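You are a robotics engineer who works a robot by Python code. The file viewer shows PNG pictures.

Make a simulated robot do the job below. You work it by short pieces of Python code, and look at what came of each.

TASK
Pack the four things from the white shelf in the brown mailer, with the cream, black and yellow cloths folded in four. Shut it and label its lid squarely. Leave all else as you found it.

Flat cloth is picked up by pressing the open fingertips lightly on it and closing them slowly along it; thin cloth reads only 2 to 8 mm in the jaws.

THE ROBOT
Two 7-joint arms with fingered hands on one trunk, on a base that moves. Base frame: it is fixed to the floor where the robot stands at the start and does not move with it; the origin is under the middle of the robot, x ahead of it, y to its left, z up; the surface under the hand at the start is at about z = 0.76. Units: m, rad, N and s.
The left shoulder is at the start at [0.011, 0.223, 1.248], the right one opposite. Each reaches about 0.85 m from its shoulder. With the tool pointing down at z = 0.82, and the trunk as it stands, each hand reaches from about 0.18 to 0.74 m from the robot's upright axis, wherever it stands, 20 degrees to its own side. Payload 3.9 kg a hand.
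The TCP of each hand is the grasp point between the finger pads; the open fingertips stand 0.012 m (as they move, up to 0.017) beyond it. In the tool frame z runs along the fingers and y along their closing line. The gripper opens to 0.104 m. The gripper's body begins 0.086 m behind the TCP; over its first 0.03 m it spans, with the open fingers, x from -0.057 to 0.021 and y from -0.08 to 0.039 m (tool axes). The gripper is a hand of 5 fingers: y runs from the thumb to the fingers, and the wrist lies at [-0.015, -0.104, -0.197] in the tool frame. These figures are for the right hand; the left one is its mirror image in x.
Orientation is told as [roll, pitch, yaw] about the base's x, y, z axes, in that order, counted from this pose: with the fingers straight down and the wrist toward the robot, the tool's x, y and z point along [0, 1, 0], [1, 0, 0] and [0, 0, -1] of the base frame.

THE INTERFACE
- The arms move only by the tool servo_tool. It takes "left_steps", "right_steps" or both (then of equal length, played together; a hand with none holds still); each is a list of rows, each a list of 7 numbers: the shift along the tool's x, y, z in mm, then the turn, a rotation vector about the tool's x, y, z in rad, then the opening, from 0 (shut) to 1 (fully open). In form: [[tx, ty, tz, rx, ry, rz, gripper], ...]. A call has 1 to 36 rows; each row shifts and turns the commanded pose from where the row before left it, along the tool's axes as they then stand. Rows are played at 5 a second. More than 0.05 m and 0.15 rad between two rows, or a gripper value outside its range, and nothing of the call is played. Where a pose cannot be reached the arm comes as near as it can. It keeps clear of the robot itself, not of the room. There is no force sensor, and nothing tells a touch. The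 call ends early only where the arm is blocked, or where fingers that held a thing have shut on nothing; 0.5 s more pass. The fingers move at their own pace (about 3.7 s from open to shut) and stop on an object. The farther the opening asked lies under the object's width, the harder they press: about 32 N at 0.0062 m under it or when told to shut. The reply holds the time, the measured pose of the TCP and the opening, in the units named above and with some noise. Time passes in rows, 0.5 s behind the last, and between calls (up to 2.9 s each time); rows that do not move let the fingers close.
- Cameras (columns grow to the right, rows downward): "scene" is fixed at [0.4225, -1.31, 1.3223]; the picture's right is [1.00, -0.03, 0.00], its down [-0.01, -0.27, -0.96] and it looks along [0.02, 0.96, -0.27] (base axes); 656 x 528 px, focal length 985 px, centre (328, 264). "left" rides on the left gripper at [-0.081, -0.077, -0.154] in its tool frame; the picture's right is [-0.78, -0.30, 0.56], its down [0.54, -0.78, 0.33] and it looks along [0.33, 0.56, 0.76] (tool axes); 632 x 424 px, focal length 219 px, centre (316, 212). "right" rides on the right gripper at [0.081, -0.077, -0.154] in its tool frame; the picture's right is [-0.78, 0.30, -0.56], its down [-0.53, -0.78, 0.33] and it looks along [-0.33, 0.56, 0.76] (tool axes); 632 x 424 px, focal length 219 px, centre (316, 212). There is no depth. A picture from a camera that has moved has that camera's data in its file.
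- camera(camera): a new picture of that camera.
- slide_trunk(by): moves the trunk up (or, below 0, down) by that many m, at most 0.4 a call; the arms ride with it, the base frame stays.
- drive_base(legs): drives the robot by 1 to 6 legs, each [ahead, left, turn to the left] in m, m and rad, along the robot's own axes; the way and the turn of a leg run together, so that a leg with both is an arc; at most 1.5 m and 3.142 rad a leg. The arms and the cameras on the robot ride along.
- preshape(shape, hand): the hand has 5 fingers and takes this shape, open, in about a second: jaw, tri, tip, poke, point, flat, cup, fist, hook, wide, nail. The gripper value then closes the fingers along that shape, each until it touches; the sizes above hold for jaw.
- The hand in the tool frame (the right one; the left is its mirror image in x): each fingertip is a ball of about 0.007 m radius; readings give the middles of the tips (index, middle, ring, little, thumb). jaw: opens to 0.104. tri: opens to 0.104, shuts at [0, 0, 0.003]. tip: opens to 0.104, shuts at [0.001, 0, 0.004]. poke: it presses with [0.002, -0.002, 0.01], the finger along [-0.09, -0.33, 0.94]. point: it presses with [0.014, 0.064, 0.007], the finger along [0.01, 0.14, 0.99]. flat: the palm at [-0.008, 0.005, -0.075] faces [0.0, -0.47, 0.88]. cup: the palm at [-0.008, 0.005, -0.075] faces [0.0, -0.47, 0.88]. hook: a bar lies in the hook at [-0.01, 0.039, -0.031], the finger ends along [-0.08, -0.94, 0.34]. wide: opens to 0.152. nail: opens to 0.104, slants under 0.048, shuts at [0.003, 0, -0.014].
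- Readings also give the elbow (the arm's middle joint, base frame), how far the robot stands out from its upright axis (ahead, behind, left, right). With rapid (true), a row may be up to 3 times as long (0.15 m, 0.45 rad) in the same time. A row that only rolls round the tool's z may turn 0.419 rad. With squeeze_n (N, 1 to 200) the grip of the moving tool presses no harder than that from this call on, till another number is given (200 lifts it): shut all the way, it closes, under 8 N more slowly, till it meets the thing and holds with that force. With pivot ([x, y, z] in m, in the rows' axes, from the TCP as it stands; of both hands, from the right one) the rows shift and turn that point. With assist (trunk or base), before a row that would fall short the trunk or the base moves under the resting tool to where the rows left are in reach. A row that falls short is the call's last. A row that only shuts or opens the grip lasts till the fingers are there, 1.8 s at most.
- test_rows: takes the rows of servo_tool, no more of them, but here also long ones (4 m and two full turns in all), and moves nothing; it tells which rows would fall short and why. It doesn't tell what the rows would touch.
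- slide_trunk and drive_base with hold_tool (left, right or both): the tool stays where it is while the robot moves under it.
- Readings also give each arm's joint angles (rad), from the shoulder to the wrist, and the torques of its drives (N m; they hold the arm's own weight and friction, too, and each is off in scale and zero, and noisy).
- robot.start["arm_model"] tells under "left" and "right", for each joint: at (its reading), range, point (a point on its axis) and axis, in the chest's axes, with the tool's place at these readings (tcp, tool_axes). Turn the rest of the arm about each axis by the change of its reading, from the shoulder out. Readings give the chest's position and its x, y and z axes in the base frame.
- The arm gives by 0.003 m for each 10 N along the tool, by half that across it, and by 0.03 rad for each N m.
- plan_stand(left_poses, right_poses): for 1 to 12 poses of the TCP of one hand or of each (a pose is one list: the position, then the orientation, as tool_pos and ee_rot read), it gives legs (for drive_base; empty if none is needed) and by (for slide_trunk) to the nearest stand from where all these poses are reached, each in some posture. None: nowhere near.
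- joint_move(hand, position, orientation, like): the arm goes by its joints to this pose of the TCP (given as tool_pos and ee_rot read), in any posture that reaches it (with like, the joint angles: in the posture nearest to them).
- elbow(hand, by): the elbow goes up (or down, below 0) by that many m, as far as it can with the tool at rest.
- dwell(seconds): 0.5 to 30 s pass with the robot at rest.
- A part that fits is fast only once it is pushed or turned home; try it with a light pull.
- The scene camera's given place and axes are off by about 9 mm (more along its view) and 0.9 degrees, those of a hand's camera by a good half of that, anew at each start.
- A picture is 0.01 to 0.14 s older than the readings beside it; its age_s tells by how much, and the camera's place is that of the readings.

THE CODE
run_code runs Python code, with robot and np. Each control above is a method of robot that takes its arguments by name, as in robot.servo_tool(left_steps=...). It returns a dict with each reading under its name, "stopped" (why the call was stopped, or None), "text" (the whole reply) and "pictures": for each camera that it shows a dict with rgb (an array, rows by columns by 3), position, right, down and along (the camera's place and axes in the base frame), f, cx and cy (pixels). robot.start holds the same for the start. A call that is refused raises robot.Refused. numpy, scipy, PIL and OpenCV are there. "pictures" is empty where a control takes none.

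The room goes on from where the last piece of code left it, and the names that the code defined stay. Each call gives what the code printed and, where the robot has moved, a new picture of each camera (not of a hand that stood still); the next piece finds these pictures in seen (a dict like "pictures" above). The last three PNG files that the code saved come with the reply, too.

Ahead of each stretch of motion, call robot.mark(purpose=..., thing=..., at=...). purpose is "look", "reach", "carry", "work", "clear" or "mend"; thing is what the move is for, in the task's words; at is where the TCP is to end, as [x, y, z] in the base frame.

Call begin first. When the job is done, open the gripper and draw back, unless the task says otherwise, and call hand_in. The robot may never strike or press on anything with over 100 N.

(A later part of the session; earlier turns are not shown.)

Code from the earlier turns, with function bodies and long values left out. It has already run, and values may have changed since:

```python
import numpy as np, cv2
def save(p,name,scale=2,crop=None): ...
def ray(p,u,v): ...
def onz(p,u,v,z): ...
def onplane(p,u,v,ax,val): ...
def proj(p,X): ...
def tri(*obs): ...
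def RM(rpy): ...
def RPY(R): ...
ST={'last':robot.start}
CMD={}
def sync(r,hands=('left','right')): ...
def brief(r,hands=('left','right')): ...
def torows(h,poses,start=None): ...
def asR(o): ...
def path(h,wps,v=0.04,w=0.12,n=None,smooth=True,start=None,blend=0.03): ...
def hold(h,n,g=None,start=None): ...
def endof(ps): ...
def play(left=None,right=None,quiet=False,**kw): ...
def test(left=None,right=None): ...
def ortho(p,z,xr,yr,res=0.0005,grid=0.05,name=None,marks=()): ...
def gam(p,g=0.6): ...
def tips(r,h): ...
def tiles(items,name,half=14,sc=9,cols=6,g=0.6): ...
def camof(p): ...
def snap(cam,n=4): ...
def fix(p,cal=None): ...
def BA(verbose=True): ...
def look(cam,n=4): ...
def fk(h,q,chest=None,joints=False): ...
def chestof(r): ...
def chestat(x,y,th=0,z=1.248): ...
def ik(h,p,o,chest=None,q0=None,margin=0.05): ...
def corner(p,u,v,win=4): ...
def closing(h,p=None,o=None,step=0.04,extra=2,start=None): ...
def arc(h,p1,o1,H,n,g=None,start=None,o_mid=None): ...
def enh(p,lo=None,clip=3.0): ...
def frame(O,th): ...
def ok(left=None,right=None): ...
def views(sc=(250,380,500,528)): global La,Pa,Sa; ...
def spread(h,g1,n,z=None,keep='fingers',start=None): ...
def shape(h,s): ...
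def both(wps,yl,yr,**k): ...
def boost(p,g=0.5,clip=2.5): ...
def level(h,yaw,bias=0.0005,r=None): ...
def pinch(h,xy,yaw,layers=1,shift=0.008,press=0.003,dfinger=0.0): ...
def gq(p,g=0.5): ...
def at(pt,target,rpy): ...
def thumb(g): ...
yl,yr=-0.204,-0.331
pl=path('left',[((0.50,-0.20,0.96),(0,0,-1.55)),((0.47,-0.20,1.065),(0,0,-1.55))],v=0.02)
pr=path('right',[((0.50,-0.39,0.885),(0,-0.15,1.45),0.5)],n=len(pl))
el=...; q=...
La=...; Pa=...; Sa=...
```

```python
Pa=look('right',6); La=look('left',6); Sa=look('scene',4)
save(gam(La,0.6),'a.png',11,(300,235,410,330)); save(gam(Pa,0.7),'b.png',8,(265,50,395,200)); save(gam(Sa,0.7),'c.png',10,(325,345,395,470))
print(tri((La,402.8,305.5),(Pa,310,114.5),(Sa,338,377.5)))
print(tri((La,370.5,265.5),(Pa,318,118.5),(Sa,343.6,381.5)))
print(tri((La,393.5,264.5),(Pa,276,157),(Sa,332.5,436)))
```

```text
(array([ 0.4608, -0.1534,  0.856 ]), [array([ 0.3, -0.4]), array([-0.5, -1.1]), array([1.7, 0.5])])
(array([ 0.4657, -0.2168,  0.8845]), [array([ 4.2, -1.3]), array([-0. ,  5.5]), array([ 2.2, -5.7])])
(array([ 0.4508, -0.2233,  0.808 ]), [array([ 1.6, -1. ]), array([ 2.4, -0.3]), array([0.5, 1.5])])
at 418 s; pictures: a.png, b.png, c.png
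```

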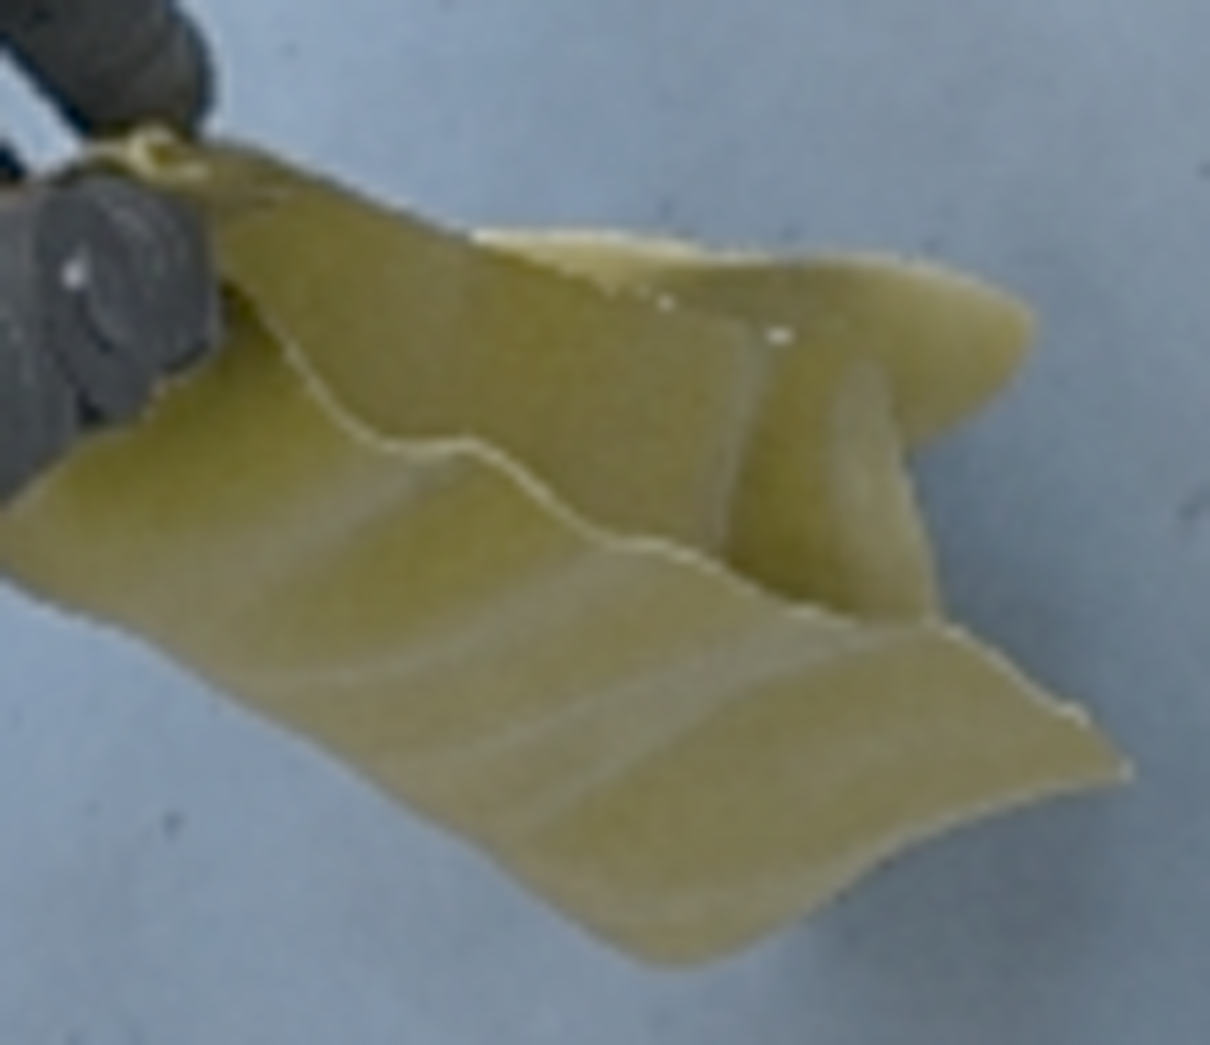

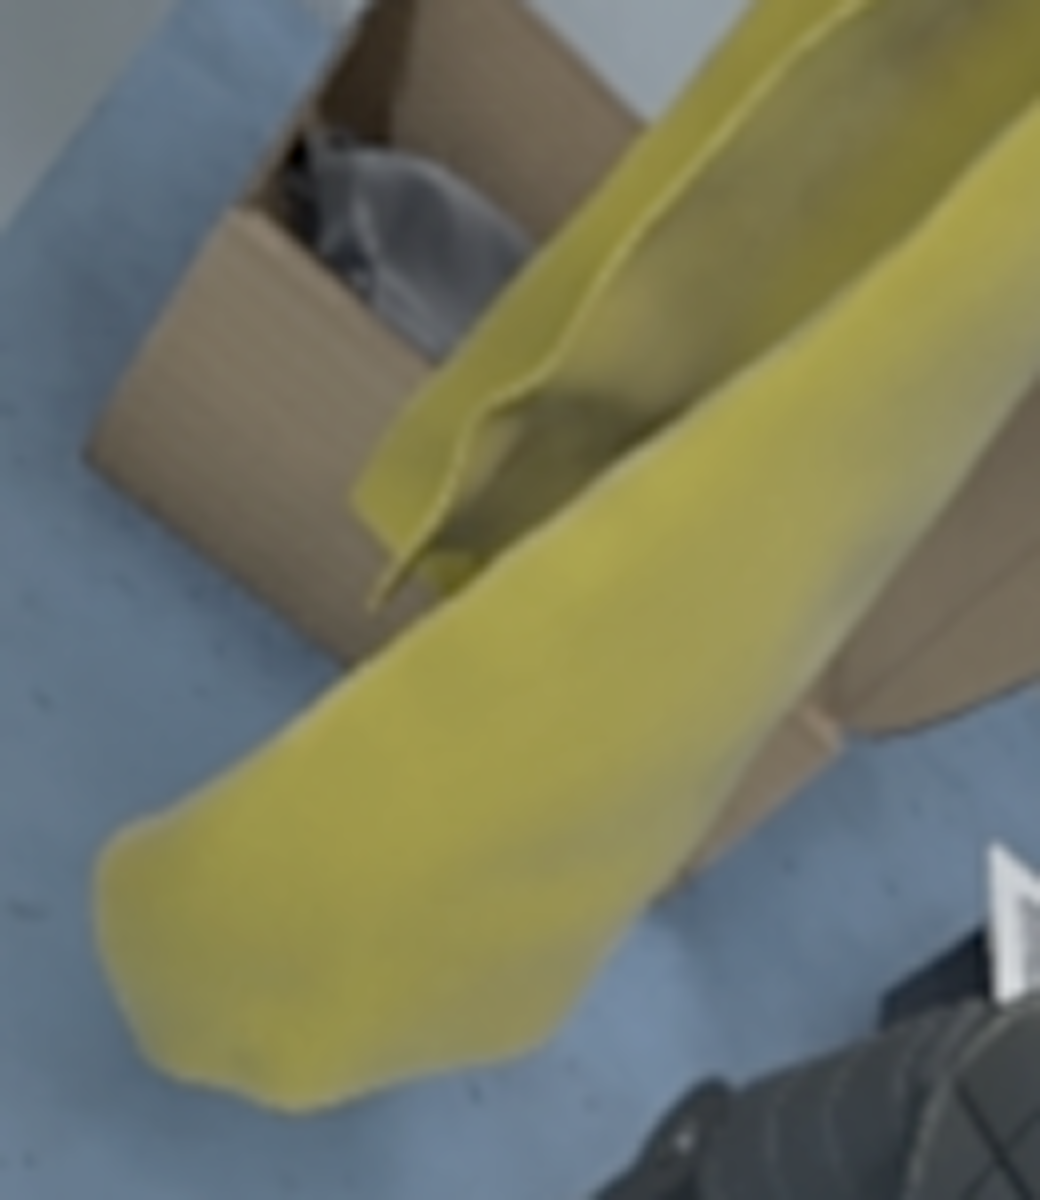

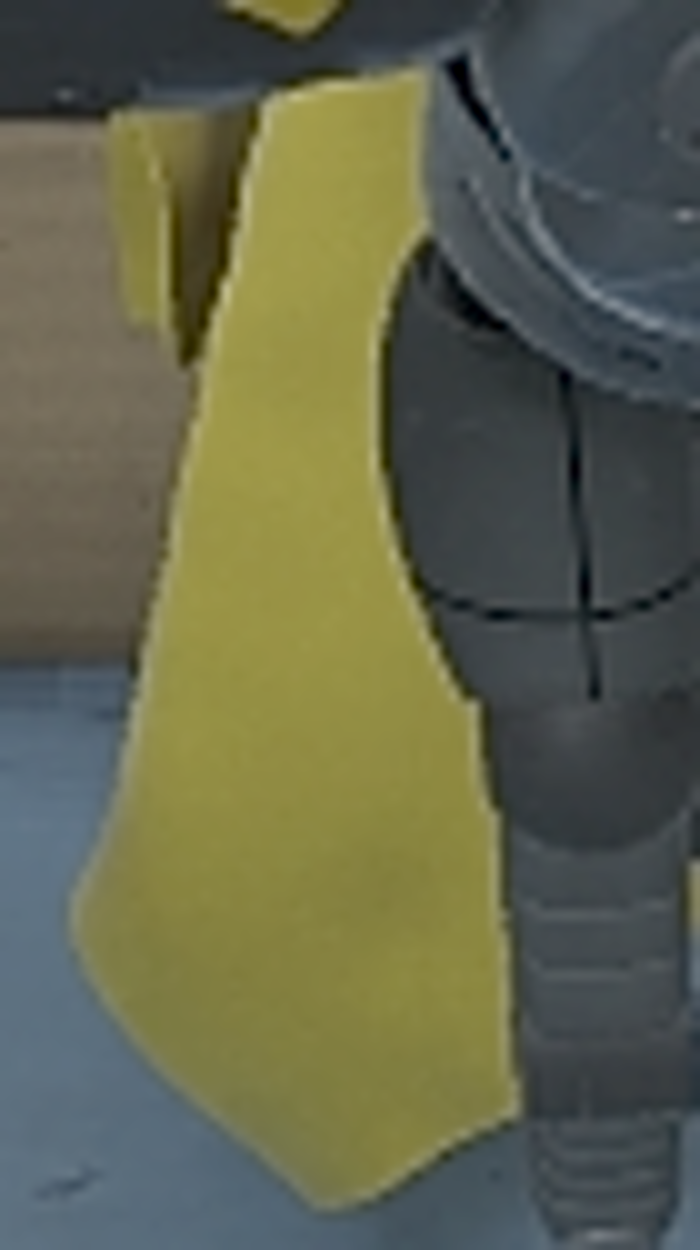

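```python
print('B',tri((La,380,267.7),(Pa,311.5,126.3),(Sa,343.6,381.5)))
print('D',tri((La,402.8,305.3),(Pa,309,112),(Sa,338,377.5)))
print('A',tri((Pa,302,188.5),(Sa,358,466)))
print('Afold',tri((La,394,264.5),(Pa,277,158),(Sa,332.3,436.5)))
def curve3(p1,c1,p2,c2):
    out=[]; c2=np.array(c2,float); t=np.linspace(0,len(c2)-1,400); C=np.stack([np.interp(t,range(len(c2)),c2[:,i]) for i in (0,1)],1)
    for u,v in c1:
        best=min((tri((p1,u,v),(p2,a,b)) for a,b in C[::4]),key=lambda x:np.abs(np.array(x[1])).sum())
        out.append(best[0]); print((round(u),round(v)),best[0].round(4),np.abs(np.array(best[1])).sum().round(1))
    return out
Bp=[(265+a/8,50+b/8) for a,b in [(372,610),(445,500),(485,410),(555,360),(640,225),(800,50)]]
Bl=[(300+a/11,235+b/11) for a,b in [(880,360),(780,335),(665,300),(470,237),(300,168),(200,135)]]
curve3(Pa,Bp,La,Bl)
Ap=[(265+a/8,50+b/8) for a,b in [(100,860),(330,700),(520,540),(700,400),(900,240),(1030,110)]]
print([ (proj(Sa,ray(Pa,u,v)[0]+ray(Pa,u,v)[1]*d).round(0),(ray(Pa,u,v)[0]+ray(Pa,u,v)[1]*d).round(3)) for (u,v) in Ap[2:4] for d in (0.28,0.29,0.30,0.31,0.32)])
```

```text
B (array([ 0.463 , -0.2114,  0.8741]), [array([ 0.1, -0.1]), array([ 0.7, -0.3]), array([-0.3,  0.7])])
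D (array([ 0.4595, -0.1532,  0.8571]), [array([ 0.9, -0.4]), array([0.2, 0.3]), array([ 0.7, -0.3])])
A (array([ 0.4894, -0.2595,  0.7996]), [array([-9.5,  1.4]), array([ 8.8, -8.5])])
Afold (array([ 0.4512, -0.2233,  0.8073]), [array([ 1. , -0.8]), array([ 1.4, -0.9]), array([1. , 1.5])])
(312, 126) [ 0.4629 -0.2114  0.8734] 0.9
(321, 112) [ 0.461  -0.2082  0.8946] 0.0
(326, 101) [ 0.4577 -0.2047  0.9081] 0.2
(334, 95) [ 0.4608 -0.2064  0.9214] 0.0
(345, 78) [ 0.4586 -0.2034  0.942 ] 0.3
(365, 56) [ 0.4604 -0.2038  0.9707] 0.5
[(array([348., 361.]), array([ 0.468, -0.233,  0.909])), (array([350., 362.]), array([ 0.47 , -0.224,  0.905])), (array([352., 362.]), array([ 0.472, -0.215,  0.901])), (array([353., 363.]), array([ 0.475, -0.207,  0.897])), (array([355., 364.]), array([ 0.477, -0.198,  0.892])), (array([355., 336.]), array([ 0.476, -0.224,  0.937])), (array([357., 336.]), array([ 0.479, -0.215,  0.934])), (array([359., 336.]), array([ 0.481, -0.206,  0.931])), (array([361., 335.]), array([ 0.484, -0.197,  0.928])), (array([363., 335.]), array([ 0.487, -0.188,  0.925]))]
at 418 s; pictures: none, as the robot has not moved
```

```python
robot.mark(purpose='mend',thing='yellow cloth: free side corner',at=[0.433,-0.25,0.895])
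pl=path('left',[((0.48,-0.16,1.065),(0,0,0))],w=0.1)
pr=path('right',[((0.455,-0.34,0.895),(0.6,-0.08,0.7),0.4),((0.433,-0.255,0.895),(1.3,0,0),0.32)],n=len(pl))
for h,ps in (('left',pl),('right',pr)):
    q=None
    for p,R,g in ps: q,e,a,el=ik(h,p,R,q0=q)
    print(h,el.round(3),e,q.round(2))
print(len(pl),ok(left=pl,right=pr))
```

```text
left [0.347 0.12  1.117] 0.0 [ 1.13  0.22 -1.05  1.96  0.57 -1.96  1.21]
right [ 0.099 -0.623  1.027] 0.0 [ 0.14  0.87 -0.76  1.81  2.51 -0.21 -0.43]
17 True
at 418 s; pictures: scene
```

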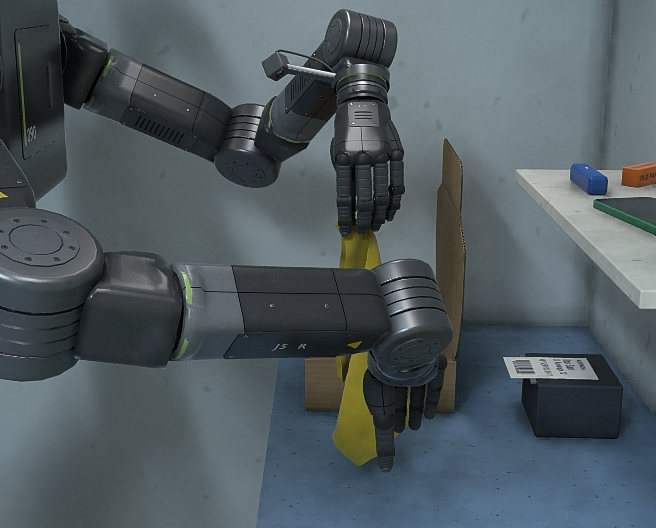

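```python
pl=path('left',[((0.48,-0.16,1.065),(0,-0.1,0))],w=0.1)
pr=path('right',[((0.455,-0.34,0.90),(0.55,-0.08,0.7),0.4),((0.433,-0.255,0.905),(1.15,0,0),0.32)],n=len(pl))
if ok(left=pl,right=pr):
    r=play(left=pl,right=pr); print(r['stands out'],r['right_joint angles'])
    r=robot.dwell(seconds=1.5)
    Pa=look('right',4); La=look('left',4); Sa=look('scene',4)
    save(gam(La,0.6),'a.png',7,(280,190,440,350)); save(gam(Pa,0.7),'b.png',4,(170,100,430,370)); save(gam(Sa,0.7),'c.png',5,(270,210,440,480))
```

```text
t=422.4 stopped=None base=[0.042, -0.1576, 0.01]
 left [0.4793, -0.1599, 1.0645] [0.004, -0.096, -0.002] w=0.0025 err(mm)=[-0.7  0.1 -0.5] elbow=[0.342, 0.124, 1.111]
 right [0.4326, -0.256, 0.9051] [1.152, 0.002, 0.002] w=0.0336 err(mm)=[-0.4 -1.   0.1] elbow=[0.142, -0.653, 1.086]
[0.49, 0.33, 0.35, 0.57] [0.464, 1.035, -1.155, 1.927, 2.157, 0.023, 0.023]
at 424 s; pictures: scene, right, left, a.png, b.png, c.png
```

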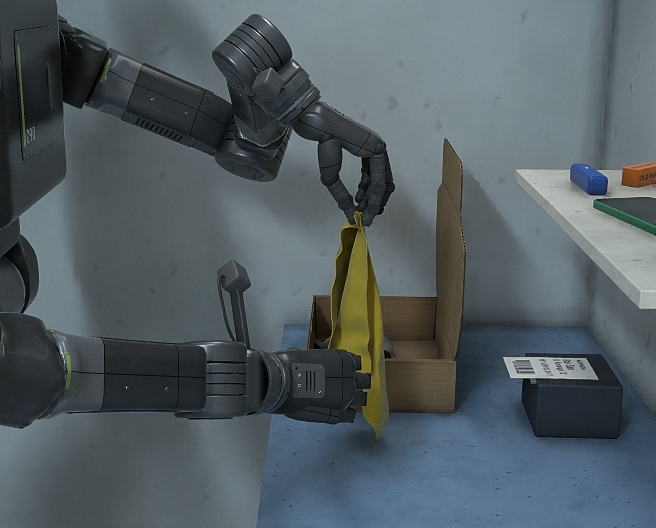

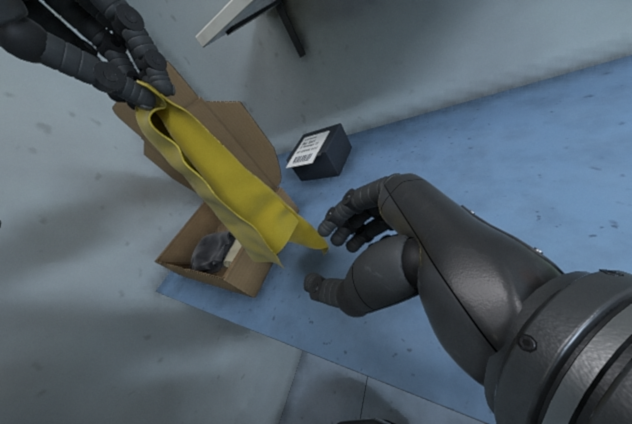

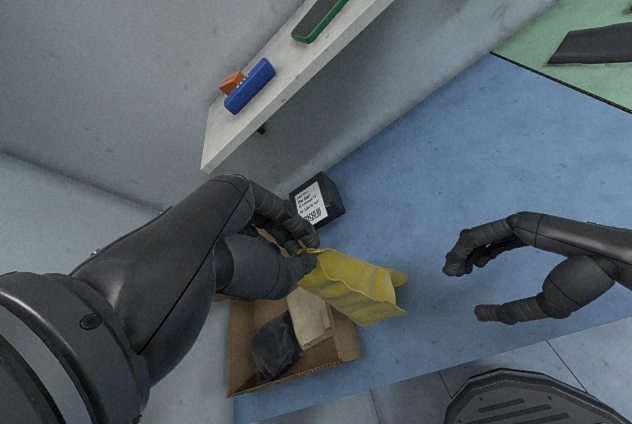

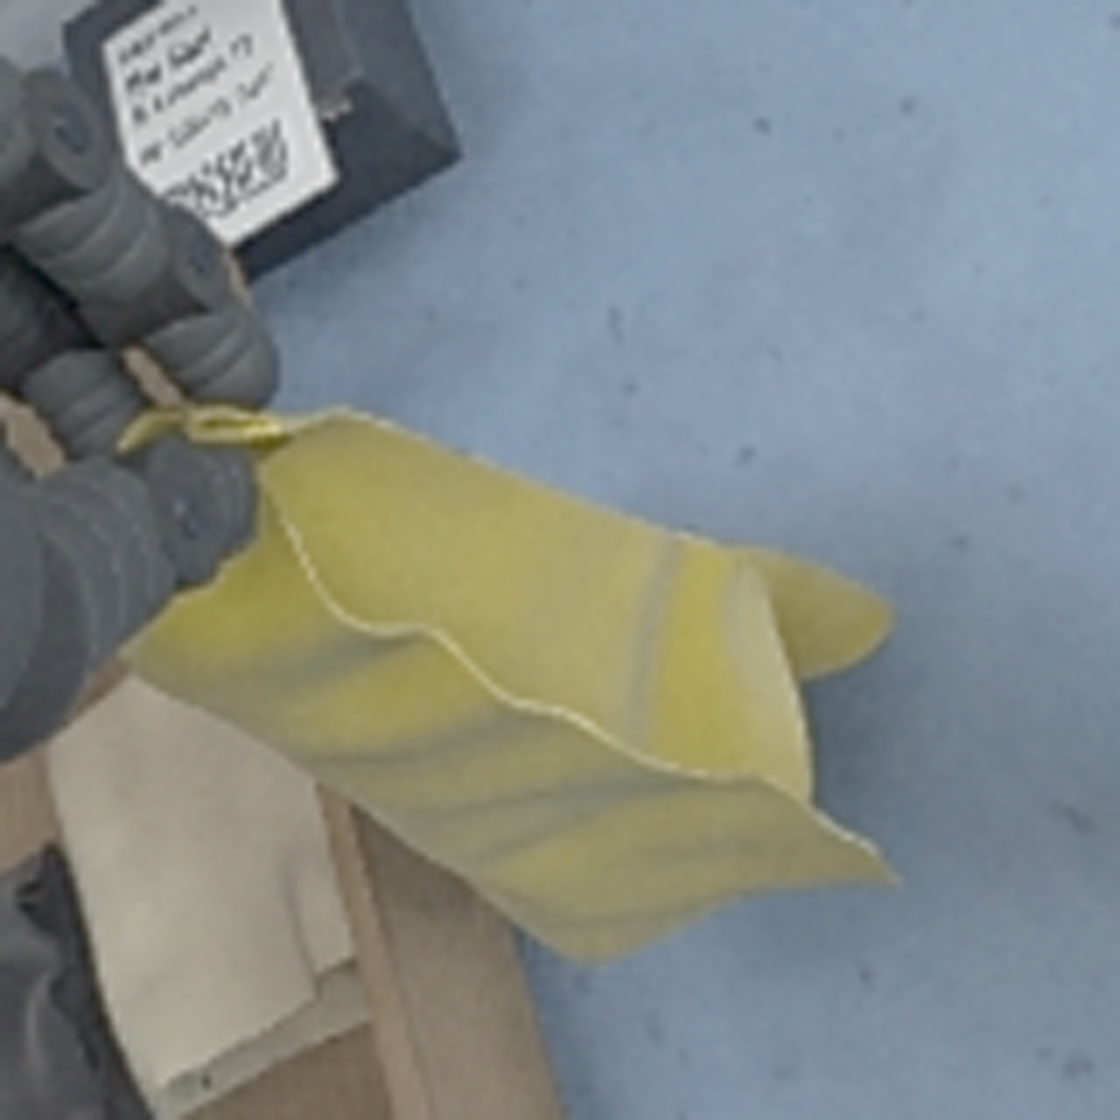

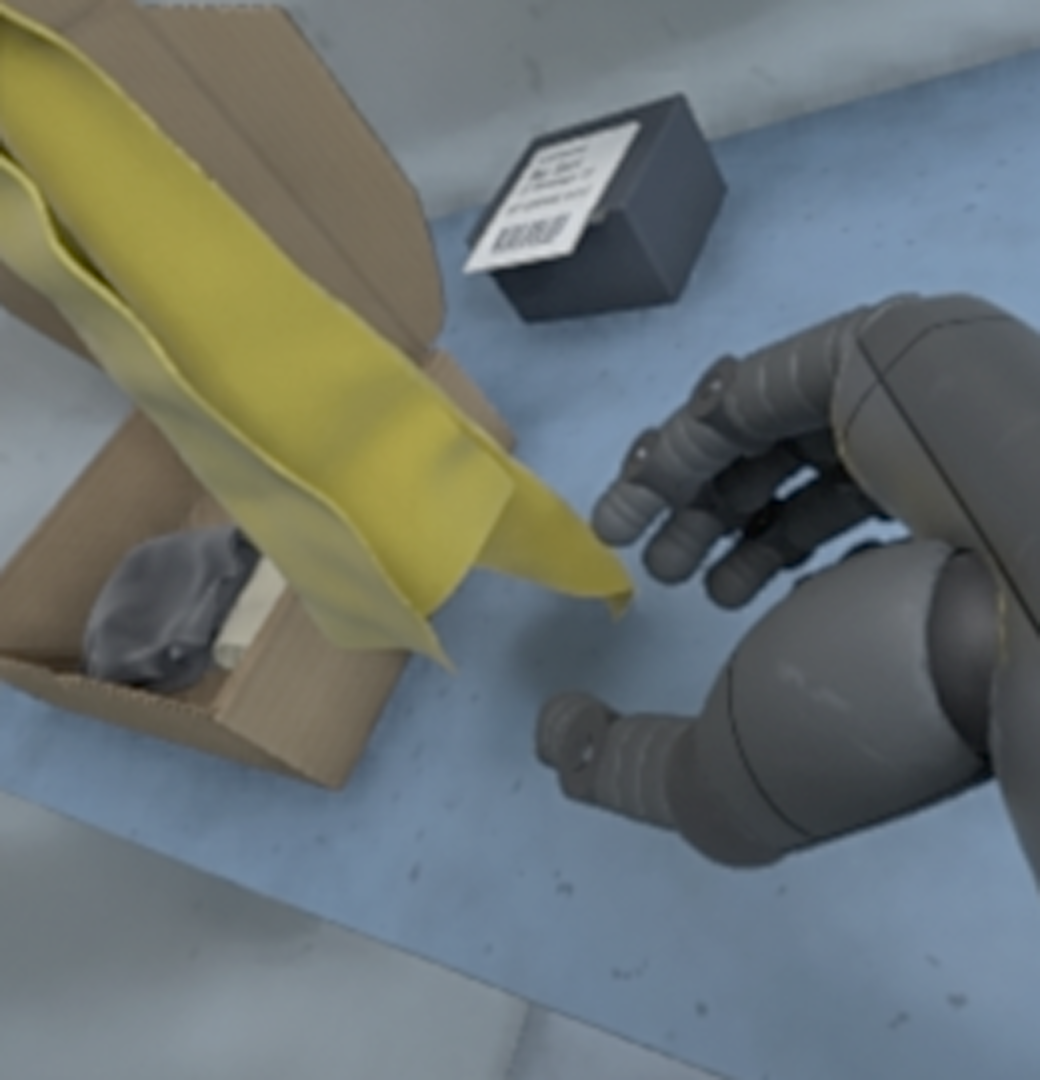

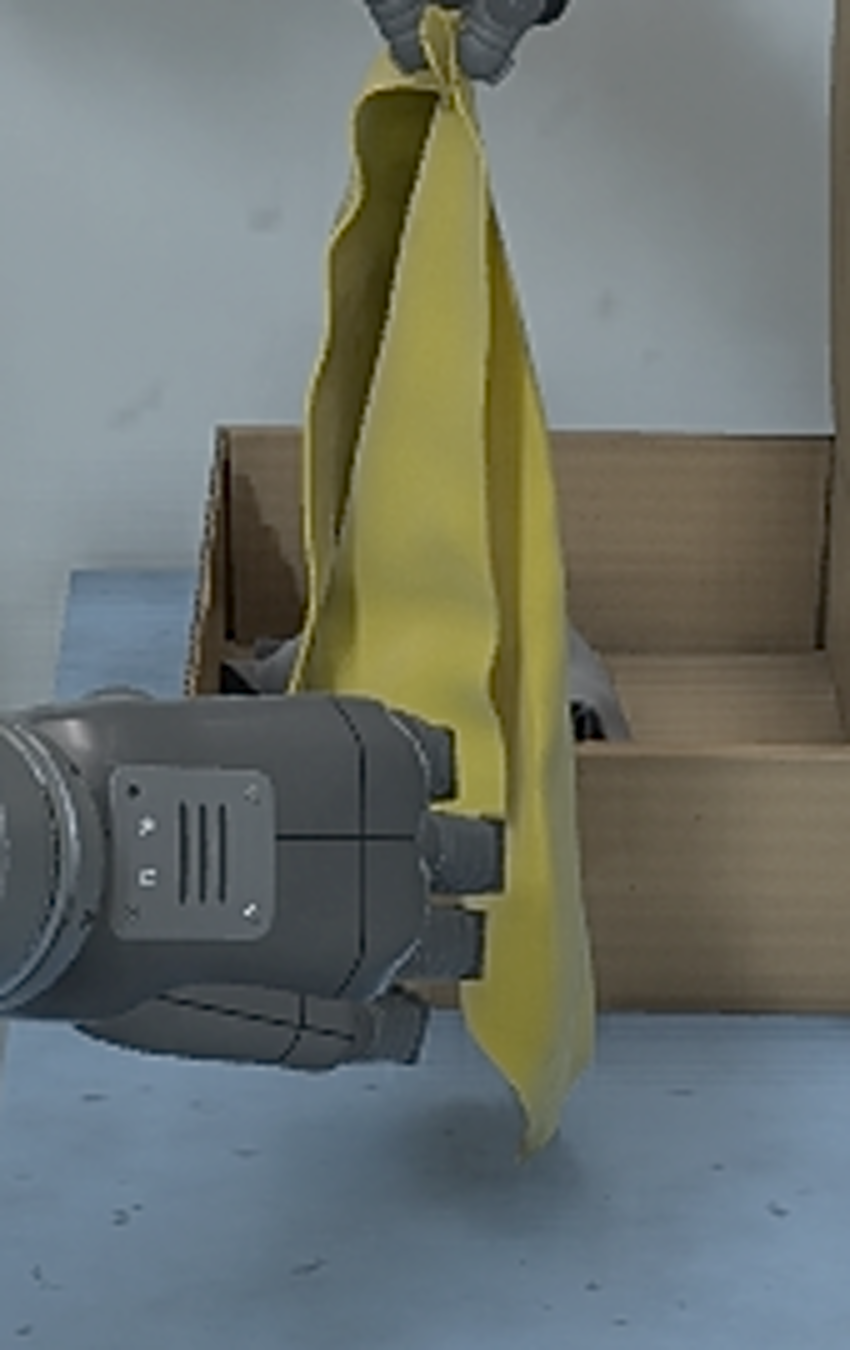

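```python
print({h:(CMD[h]['p'].round(4),RPY(CMD[h]['R']),CMD[h]['g']) for h in CMD}); brief(ST['last'])
Lshelf=La
Pa=look('right',4); La=look('left',4); Sa=look('scene',4)
print('D',tri((La,408.6,316.4),(Pa,283.8,268)))
print('B',tri((La,386.9,270.3),(Pa,298.3,221.3)))
print('Afold',tri((La,407.6,278.1),(Pa,327.5,247.5)))
Dp=[(170+a/4,100+b/4) for a,b in [(455,672),(430,625),(380,565),(330,503),(250,440),(160,345),(70,260)]]
Dl=[(280+a/7,190+b/7) for a,b in [(900,885),(870,845),(770,780),(670,770),(560,710),(510,700),(430,628),(350,620),(265,470)]]
_=curve3(Pa,Dp,La,Dl)
print('D outer fold',tri((La,280+590/7,190+960/7),(Pa,170+340/4,100+648/4)))
save(gam(La,0.6),'a.png',7,(280,190,440,350)); save(gam(Pa,0.7),'b.png',7,(200,170,350,310))
```

```text
{'left': (array([ 0.48 , -0.16 ,  1.065]), array([-0. , -0.1,  0. ]), 0.0), 'right': (array([ 0.433, -0.255,  0.905]), array([ 1.15,  0.  , -0.  ]), 0.32)}
t=422.4 stopped=None base=[0.042, -0.1576, 0.01]
 left [0.4793, -0.1599, 1.0645] [0.004, -0.096, -0.002] w=0.0025 err(mm)=[-0.7  0.1 -0.5] elbow=[0.342, 0.124, 1.111]
 right [0.4326, -0.256, 0.9051] [1.152, 0.002, 0.002] w=0.0336 err(mm)=[-0.4 -1.   0.1] elbow=[0.142, -0.653, 1.086]
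D (array([ 0.438 , -0.1693,  0.8553]), [array([-0.1, -0.9]), array([-0.6,  0.8])])
B (array([ 0.5027, -0.1729,  0.8681]), [array([0. , 0.6]), array([ 0.4, -0.5])])
Afold (array([ 0.4989, -0.1861,  0.8044]), [array([-0. , -0.9]), array([-0.6,  0.8])])
(284, 268) [ 0.4399 -0.1678  0.8535] 0.0
(278, 256) [ 0.4461 -0.1682  0.8717] 0.2
(265, 241) [ 0.4491 -0.1695  0.9001] 0.3
(252, 226) [ 0.4628 -0.1502  0.9123] 0.3
(232, 210) [ 0.4556 -0.1603  0.9492] 0.1
(210, 186) [ 0.4575 -0.1618  0.9821] 0.0
(188, 165) [ 0.457  -0.1639  1.0086] 0.0
D outer fold (array([ 0.4499, -0.0933,  0.8403]), [array([-0.1, -0.6]), array([-0.4,  0.5])])
at 424 s; pictures: a.png, b.png
```

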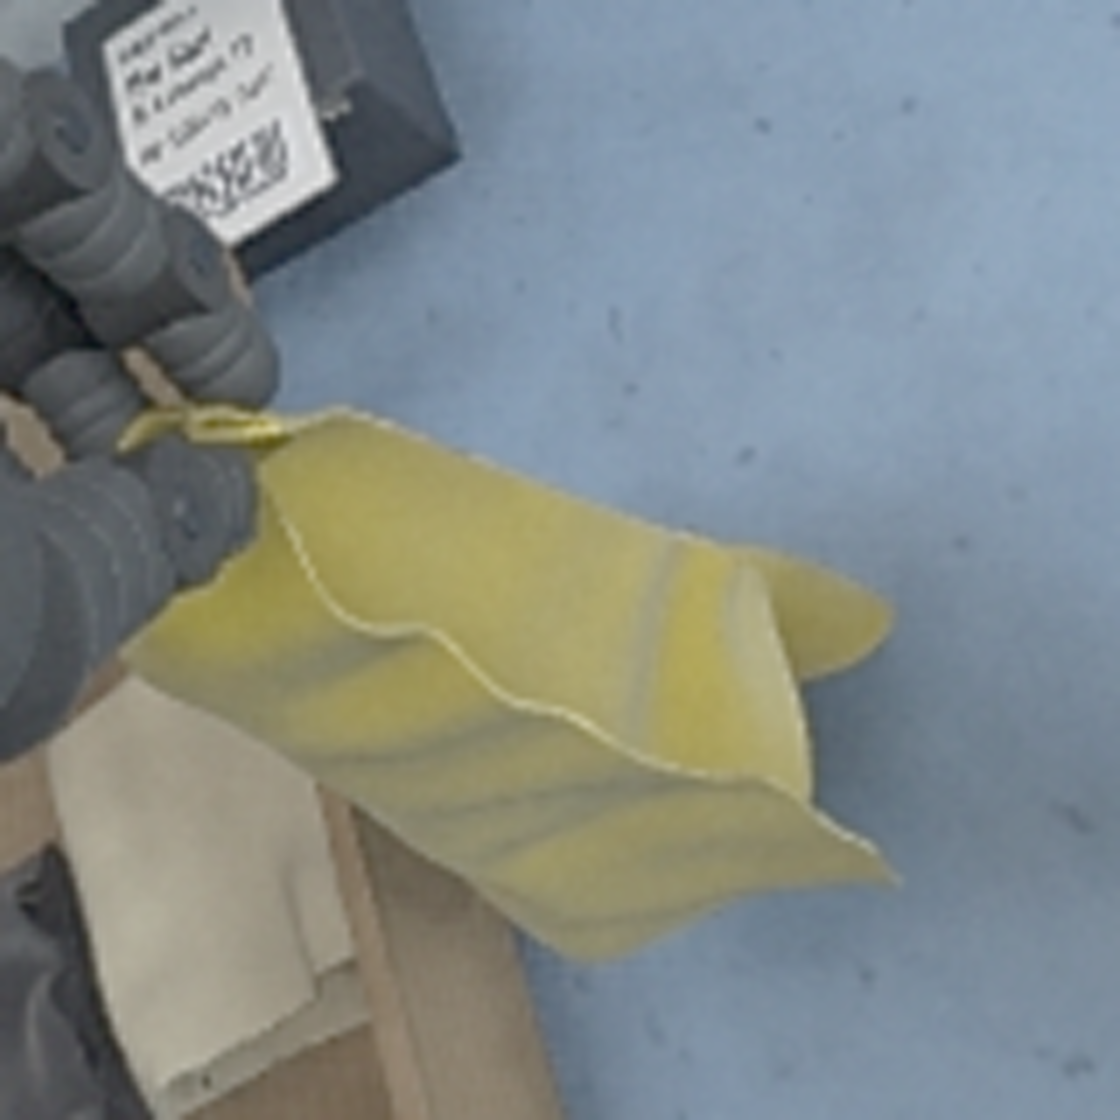

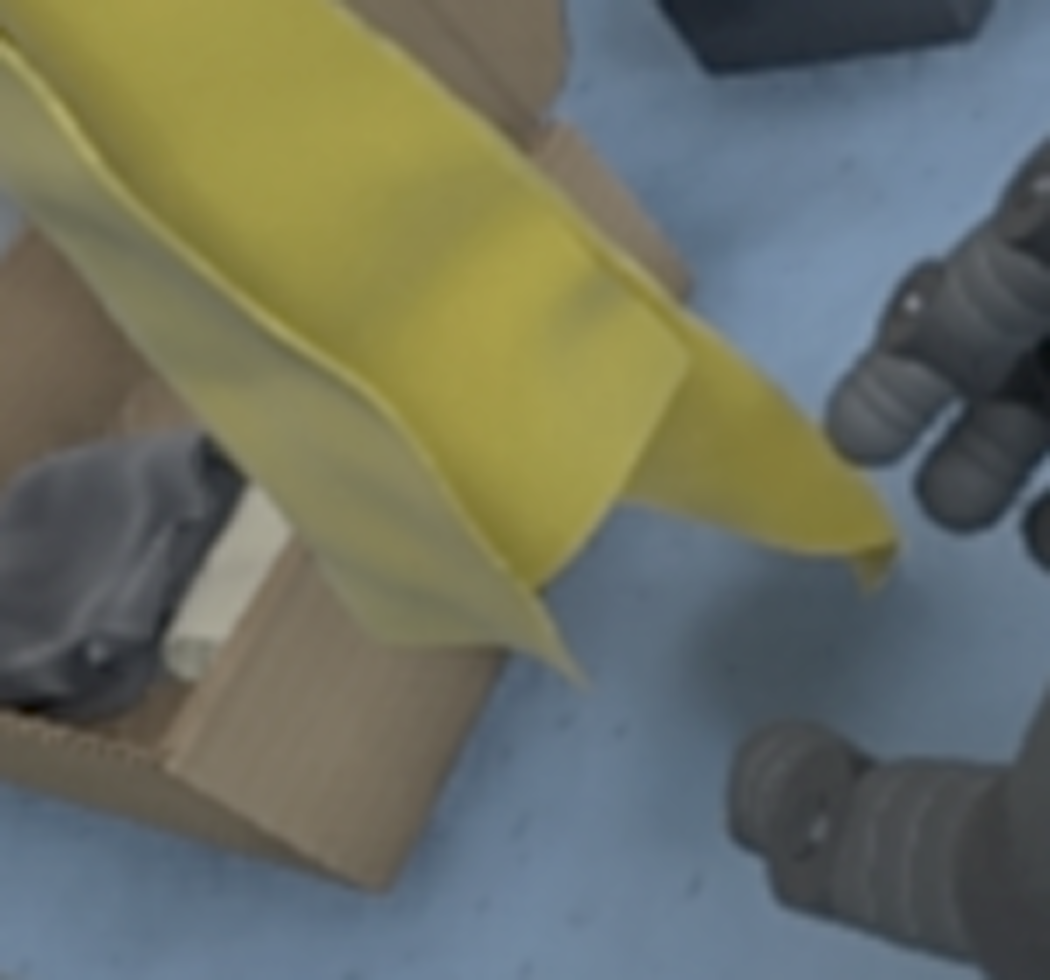

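```python
robot.mark(purpose='mend',thing='yellow cloth: grip the free side corner',at=[0.446,-0.148,0.876])
o=(1.15,0,0)
pr=path('right',[((0.4445,-0.20,0.895),o,0.27),((0.4455,-0.148,0.876),o,0.25)],v=0.02,blend=0.01)
pr+=closing('right',step=0.05,extra=2,start=endof(pr))
if ok(right=pr):
    r=play(right=pr); print(r['right_fingertips'],r['right_joint angles'])
    Pa=look('right',4); La=look('left',4)
    save(gam(La,0.6),'a.png',7,(300,210,460,370)); save(gam(Pa,0.7),'b.png',7,(230,170,380,310))
```

```text
t=428.9 stopped=None base=[0.042, -0.1576, 0.01]
 right [0.4453, -0.1484, 0.876] [1.15, 0.002, 0.003] w=0.0029 err(mm)=[-0.2 -0.4  0. ] elbow=[0.226, -0.589, 1.062]
[[0.0084, 0.0067, 0.0032], [-0.0113, 0.0098, 0.0032], [-0.0272, 0.0046, 0.0007], [-0.0415, 0.0063, -0.0119], [-0.0004, 0.002, -0.0019]] [0.754, 0.752, -1.555, 1.812, 2.379, 0.298, -0.138]
at 430 s; pictures: scene, right, a.png, b.png
```

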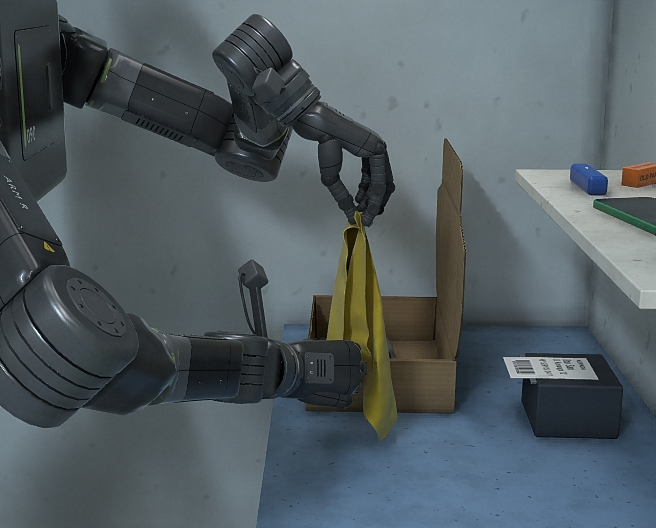

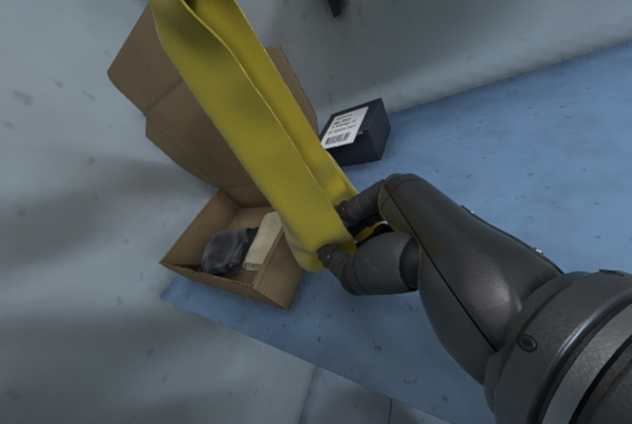

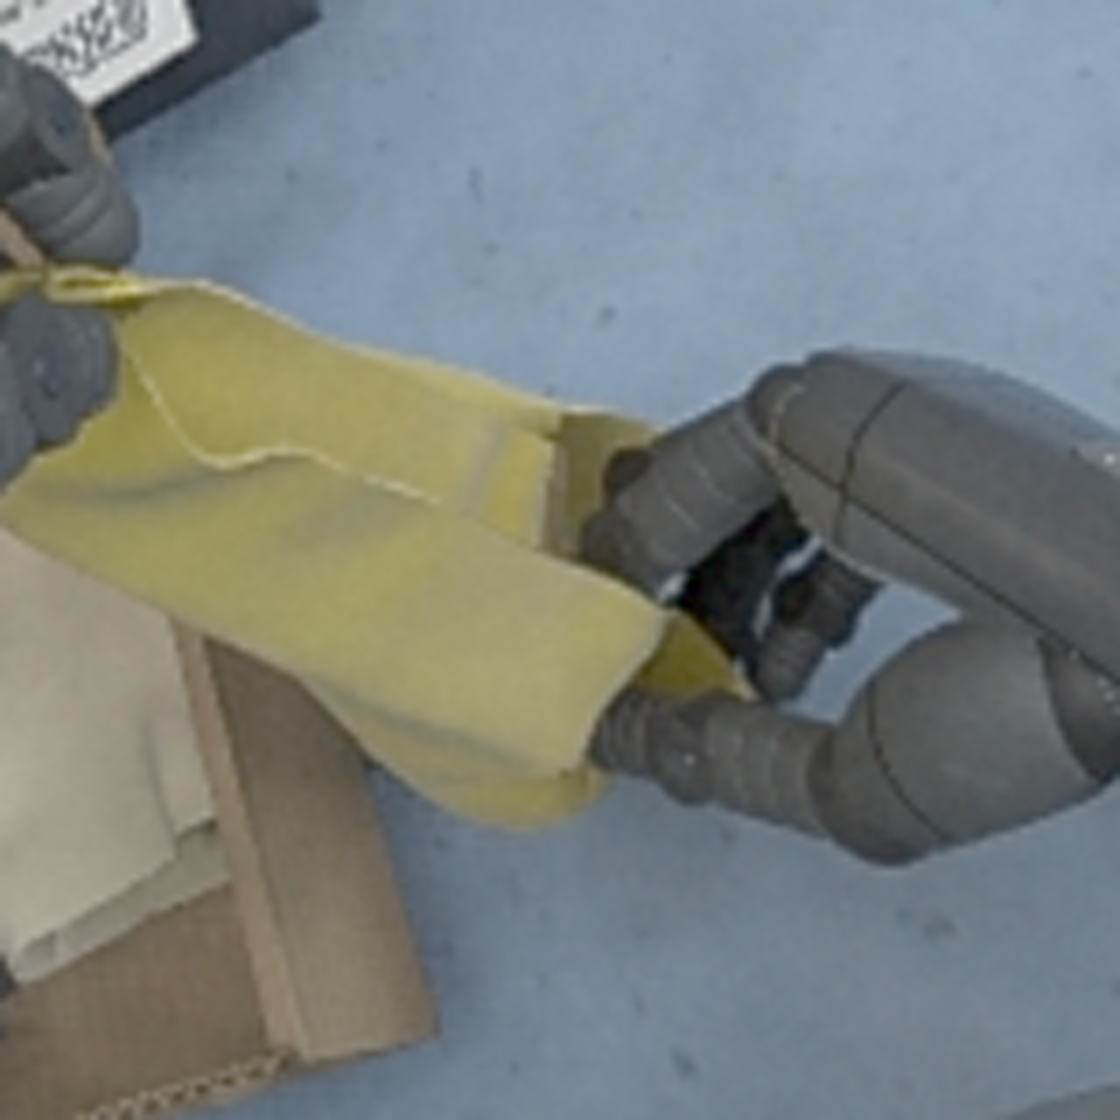

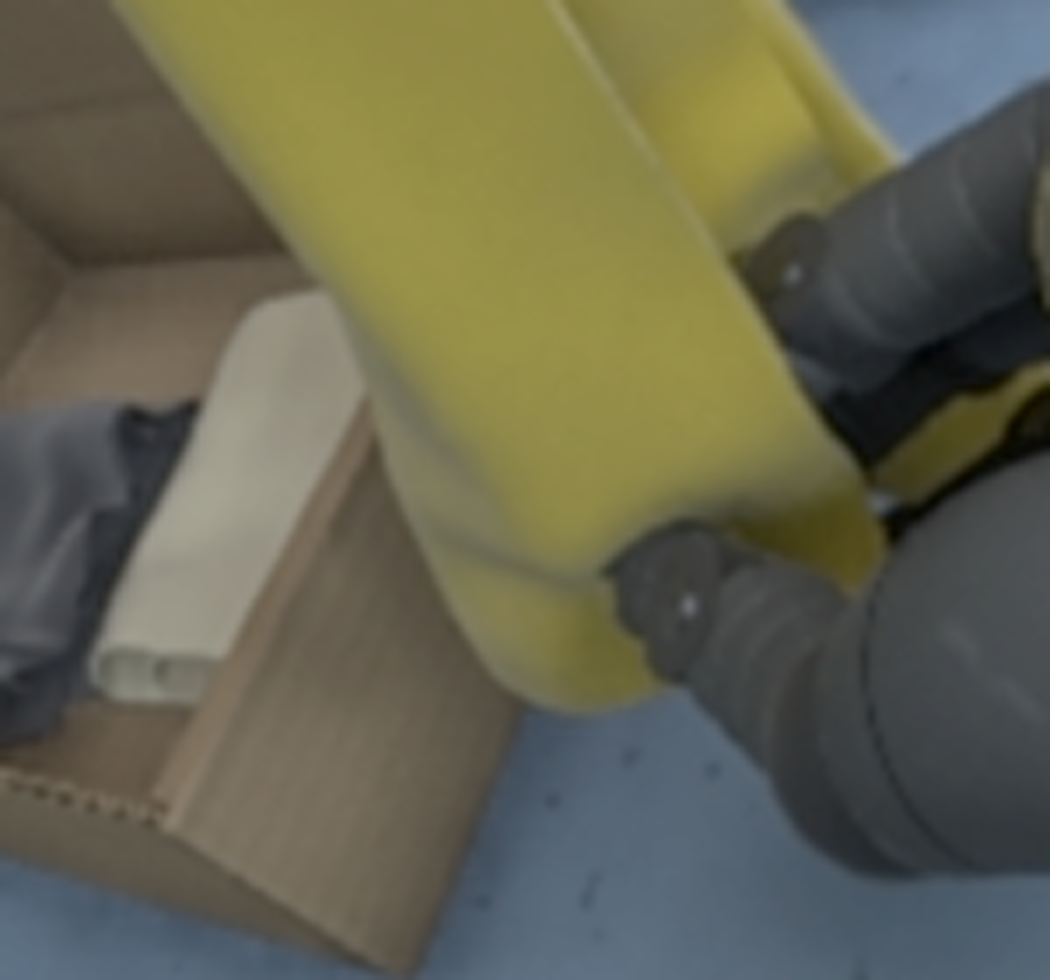

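```python
robot.mark(purpose='mend',thing='yellow cloth: spread it between both hands',at=[0.452,-0.372,1.04])
N=20; s=np.cumsum(np.r_[0.4,0.8,np.ones(N-4),0.8,0.4]); s/=s[-1]
L0=CMD['left']['p'].copy(); L1=np.array([0.452,-0.19,1.04]); d0=CMD['right']['p']-L0
a0=np.arctan2(-d0[1],-d0[2]); r0=np.hypot(d0[1],d0[2])
pl=[];pr=[]
for t in s:
    L=L0+(L1-L0)*t; a=a0+(np.pi/2-a0)*t; rad=r0+(0.182-r0)*min(1,2*t)
    pl.append((L,RM((-0.3*t,-0.1-0.05*t,0)),0.0))
    pr.append((L+np.array([d0[0]*(1-t),-rad*np.sin(a),-rad*np.cos(a)]),RM((1.15*(1-t)+0.0*t,-0.15*t,0)),0.0))
for h,ps in (('left',pl),('right',pr)):
    q=None
    for p,R,g in ps: q,e,a,el=ik(h,p,R,q0=q)
    print(h,el.round(3),e,q.round(2))
if ok(left=pl,right=pr):
    r=play(left=pl,right=pr); print(r['stands out'],r['right_joint angles'],r['left_joint angles'])
    Pa=look('right',4); La=look('left',4); Sa=look('scene',4)
    save(gam(La,0.6),'a.png',4,(240,130,540,400)); save(gam(Pa,0.7),'b.png',4,(100,120,400,400)); save(gam(Sa,0.7),'c.png',4,(250,190,440,528))
```

```text
left [0.307 0.148 1.06 ] 0.0 [ 0.92  0.31 -1.07  2.18  0.34 -1.71  1.38]
right [ 0.181 -0.684  1.265] 37.5 [ 1.86  1.21 -2.52  2.46  2.81  1.05 -1.09]
right hand would fall short: row 11, 12, 13, 14, 15, 16, 17, 18, 19, 20 (row 11: joint 3, 5 at its end (1 is at the shoulder); short by 0.017 m and 0.07 rad; another posture of the arm reaches the last pose; with assist the robot looks for a place from which the rows are in reach)
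left fingertips at the last pose, as now bent (base frame): [[0.461, -0.198, 1.04], [0.462, -0.181, 1.035], [0.455, -0.164, 1.033], [0.457, -0.146, 1.04], [0.447, -0.189, 1.038]]
right fingertips at the last pose, as now bent (base frame): [[0.459, -0.364, 1.038], [0.462, -0.382, 1.038], [0.455, -0.399, 1.041], [0.455, -0.415, 1.053], [0.454, -0.373, 1.041]]
at 430 s; pictures: scene
```

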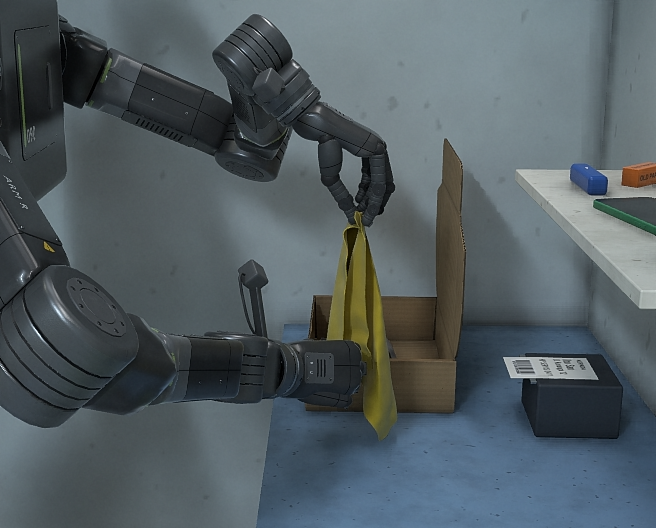

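```python
qn=np.array(ST['last']['right_joint angles'])
qf,e,a,el=ik('right',pr[-1][0],RM((0,-0.15,0.25)),q0=[0.8,0.6,-1.1,2.2,0.8,-1.6,0.5]); print(qf.round(2),e,el.round(3))
for t in np.linspace(0,1,9):
    P,R=fk('right',qn+(qf-qn)*t); print(round(t,2),P.round(3),RPY(R).round(2))
def mk(yawpk,tpk,rolldelay,yend=0.25):
    out=[]
    for t in s:
        L=L0+(L1-L0)*t; a=a0+(np.pi/2-a0)*t; rad=r0+(0.182-r0)*min(1,2*t)
        tr=np.clip((t-rolldelay)/(1-rolldelay),0,1)
        yw=np.interp(t,[0,tpk,1],[0,yawpk,yend])
        out.append((L+np.array([d0[0]*(1-t),-rad*np.sin(a),-rad*np.cos(a)]),RM((1.15*(1-tr),-0.15*t,yw)),0.0))
    return out
for prm in [(0.5,0.3,0.1),(0.6,0.3,0.0),(0.4,0.25,0.2),(0.7,0.35,0.15)]:
    p2=mk(*prm); t=robot.test_rows(left_steps=torows('left',pl),right_steps=torows('right',p2))['text']
    q=None;qs=[]
    for p,R,g in p2: q,e,a,el=ik('right',p,R,q0=q); qs.append(q)
    print(prm,t[:110]); print(np.array(qs)[1::3].round(2))
```

```text
[ 0.71  1.09 -0.69  2.36  0.79 -1.32  0.81] 0.0 [ 0.174 -0.665  1.131]
0.0 [ 0.445 -0.149  0.876] [1.15 0.   0.01]
0.12 [ 0.425 -0.137  0.93 ] [ 1.2  -0.09  0.19]
0.25 [ 0.402 -0.138  0.966] [ 1.16 -0.16  0.36]
0.38 [ 0.383 -0.15   0.983] [ 1.04 -0.2   0.52]
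0.5 [ 0.375 -0.174  0.988] [ 0.86 -0.18  0.62]
0.62 [ 0.381 -0.209  0.987] [ 0.65 -0.13  0.65]
0.75 [ 0.4   -0.255  0.991] [ 0.42 -0.08  0.6 ]
0.88 [ 0.427 -0.31   1.007] [ 0.2  -0.08  0.45]
1.0 [ 0.452 -0.372  1.04 ] [-0.   -0.15  0.25]
(0.5, 0.3, 0.1) every row is in reach
left fingertips at the last pose, as now bent (base frame): [[0.461, -0.198, 1.04], [0.4
[[ 0.64  0.79 -1.36  1.75  2.28  0.04 -0.14]
 [ 0.75  0.88 -1.33  1.68  2.24 -0.35 -0.21]
 [ 0.92  1.01 -1.43  1.77  2.04 -0.41 -0.1 ]
 [ 1.09  1.16 -1.54  1.96  1.49 -0.38  0.42]
 [ 1.13  1.25 -1.46  2.13  1.06 -0.57  0.79]
 [ 1.21  1.28 -1.39  2.28  0.87 -0.86  0.96]
 [ 1.29  1.23 -1.36  2.36  0.8  -1.12  1.03]]
(0.6, 0.3, 0.0) every row is in reach
left fingertips at the last pose, as now bent (base frame): [[0.461, -0.198, 1.04], [0.4
[[ 0.84  0.81 -1.6   1.78  2.38  0.13 -0.16]
 [ 0.99  0.89 -1.59  1.69  2.32 -0.31 -0.27]
 [ 1.15  0.99 -1.69  1.76  2.16 -0.38 -0.21]
 [ 1.42  1.12 -1.92  1.96  1.57 -0.29  0.37]
 [ 1.43  1.24 -1.8   2.13  1.05 -0.51  0.83]
 [ 1.51  1.27 -1.73  2.28  0.85 -0.79  1.02]
 [ 1.58  1.23 -1.69  2.36  0.8  -1.04  1.11]]
(0.4, 0.25, 0.2) every row is in reach
left fingertips at the last pose, as now bent (base frame): [[0.461, -0.198, 1.04], [0.4
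[[ 0.65  0.79 -1.37  1.76  2.28  0.05 -0.13]
 [ 0.59  0.84 -1.13  1.61  2.35 -0.47 -0.33]
 [ 0.79  1.02 -1.31  1.77  2.11 -0.36 -0.11]
 [ 1.    1.17 -1.46  1.96  1.49 -0.34  0.47]
 [ 1.04  1.26 -1.37  2.13  1.06 -0.57  0.83]
 [ 1.13  1.28 -1.31  2.28  0.87 -0.87  0.96]
 [ 1.22  1.22 -1.28  2.36  0.8  -1.14  1.01]]
(0.7, 0.35, 0.15) every row is in reach
left fingertips at the last pose, as now bent (base frame): [[0.461, -0.198, 1.04], [0.4
[[ 0.64  0.79 -1.34  1.74  2.29  0.   -0.16]
 [ 0.69  0.83 -1.21  1.58  2.31 -0.53 -0.32]
 [ 0.84  0.91 -1.25  1.59  2.19 -0.73 -0.36]
 [ 0.95  1.11 -1.34  1.85  1.87 -0.55 -0.05]
 [ 1.03  1.24 -1.34  2.07  1.31 -0.57  0.49]
 [ 1.09  1.28 -1.26  2.26  0.93 -0.85  0.86]
 [ 1.17  1.22 -1.23  2.36  0.8  -1.15  0.99]]
at 430 s; pictures: scene
```

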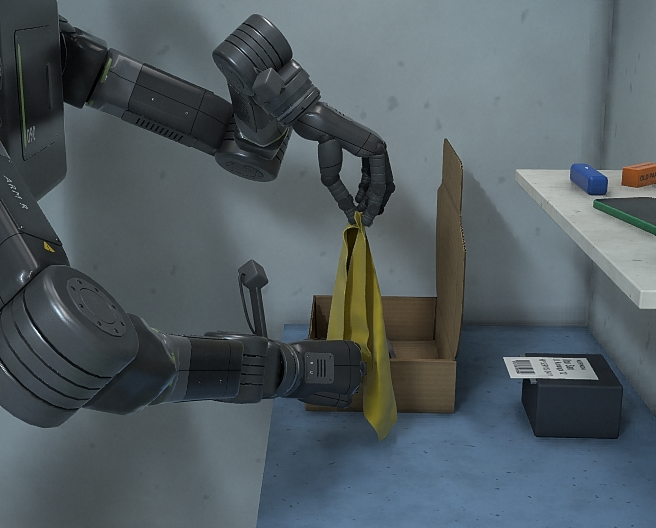

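```python
pr=mk(0.5,0.3,0.1,0.2)
if ok(left=pl,right=pr):
    r=play(left=pl,right=pr); print(r['stands out'],r['right_joint angles'],r['left_joint angles'])
    Pa=look('right',4); La=look('left',4); Sa=look('scene',4)
    save(gam(La,0.6),'a.png',4,(240,130,540,400)); save(gam(Pa,0.7),'b.png',4,(100,120,400,400)); save(gam(Sa,0.7),'c.png',4,(250,190,440,528))
```

```text
t=434.7 stopped=None base=[0.042, -0.1576, 0.01]
 left [0.4507, -0.1906, 1.0404] [-0.297, -0.15, -0.002] w=0.0025 err(mm)=[-1.3 -0.6  0.4] elbow=[0.305, 0.146, 1.059]
 right [0.4517, -0.3722, 1.0403] [-0.003, -0.154, 0.201] w=0.0017 err(mm)=[-0.3 -0.2  0.3] elbow=[0.183, -0.679, 1.207]
[0.46, 0.33, 0.37, 0.59] [1.236, 1.208, -1.299, 2.374, 0.771, -1.187, 1.072] [0.915, 0.298, -1.068, 2.178, 0.335, -1.724, 1.372]
at 436 s; pictures: scene, right, left, a.png, b.png, c.png
```

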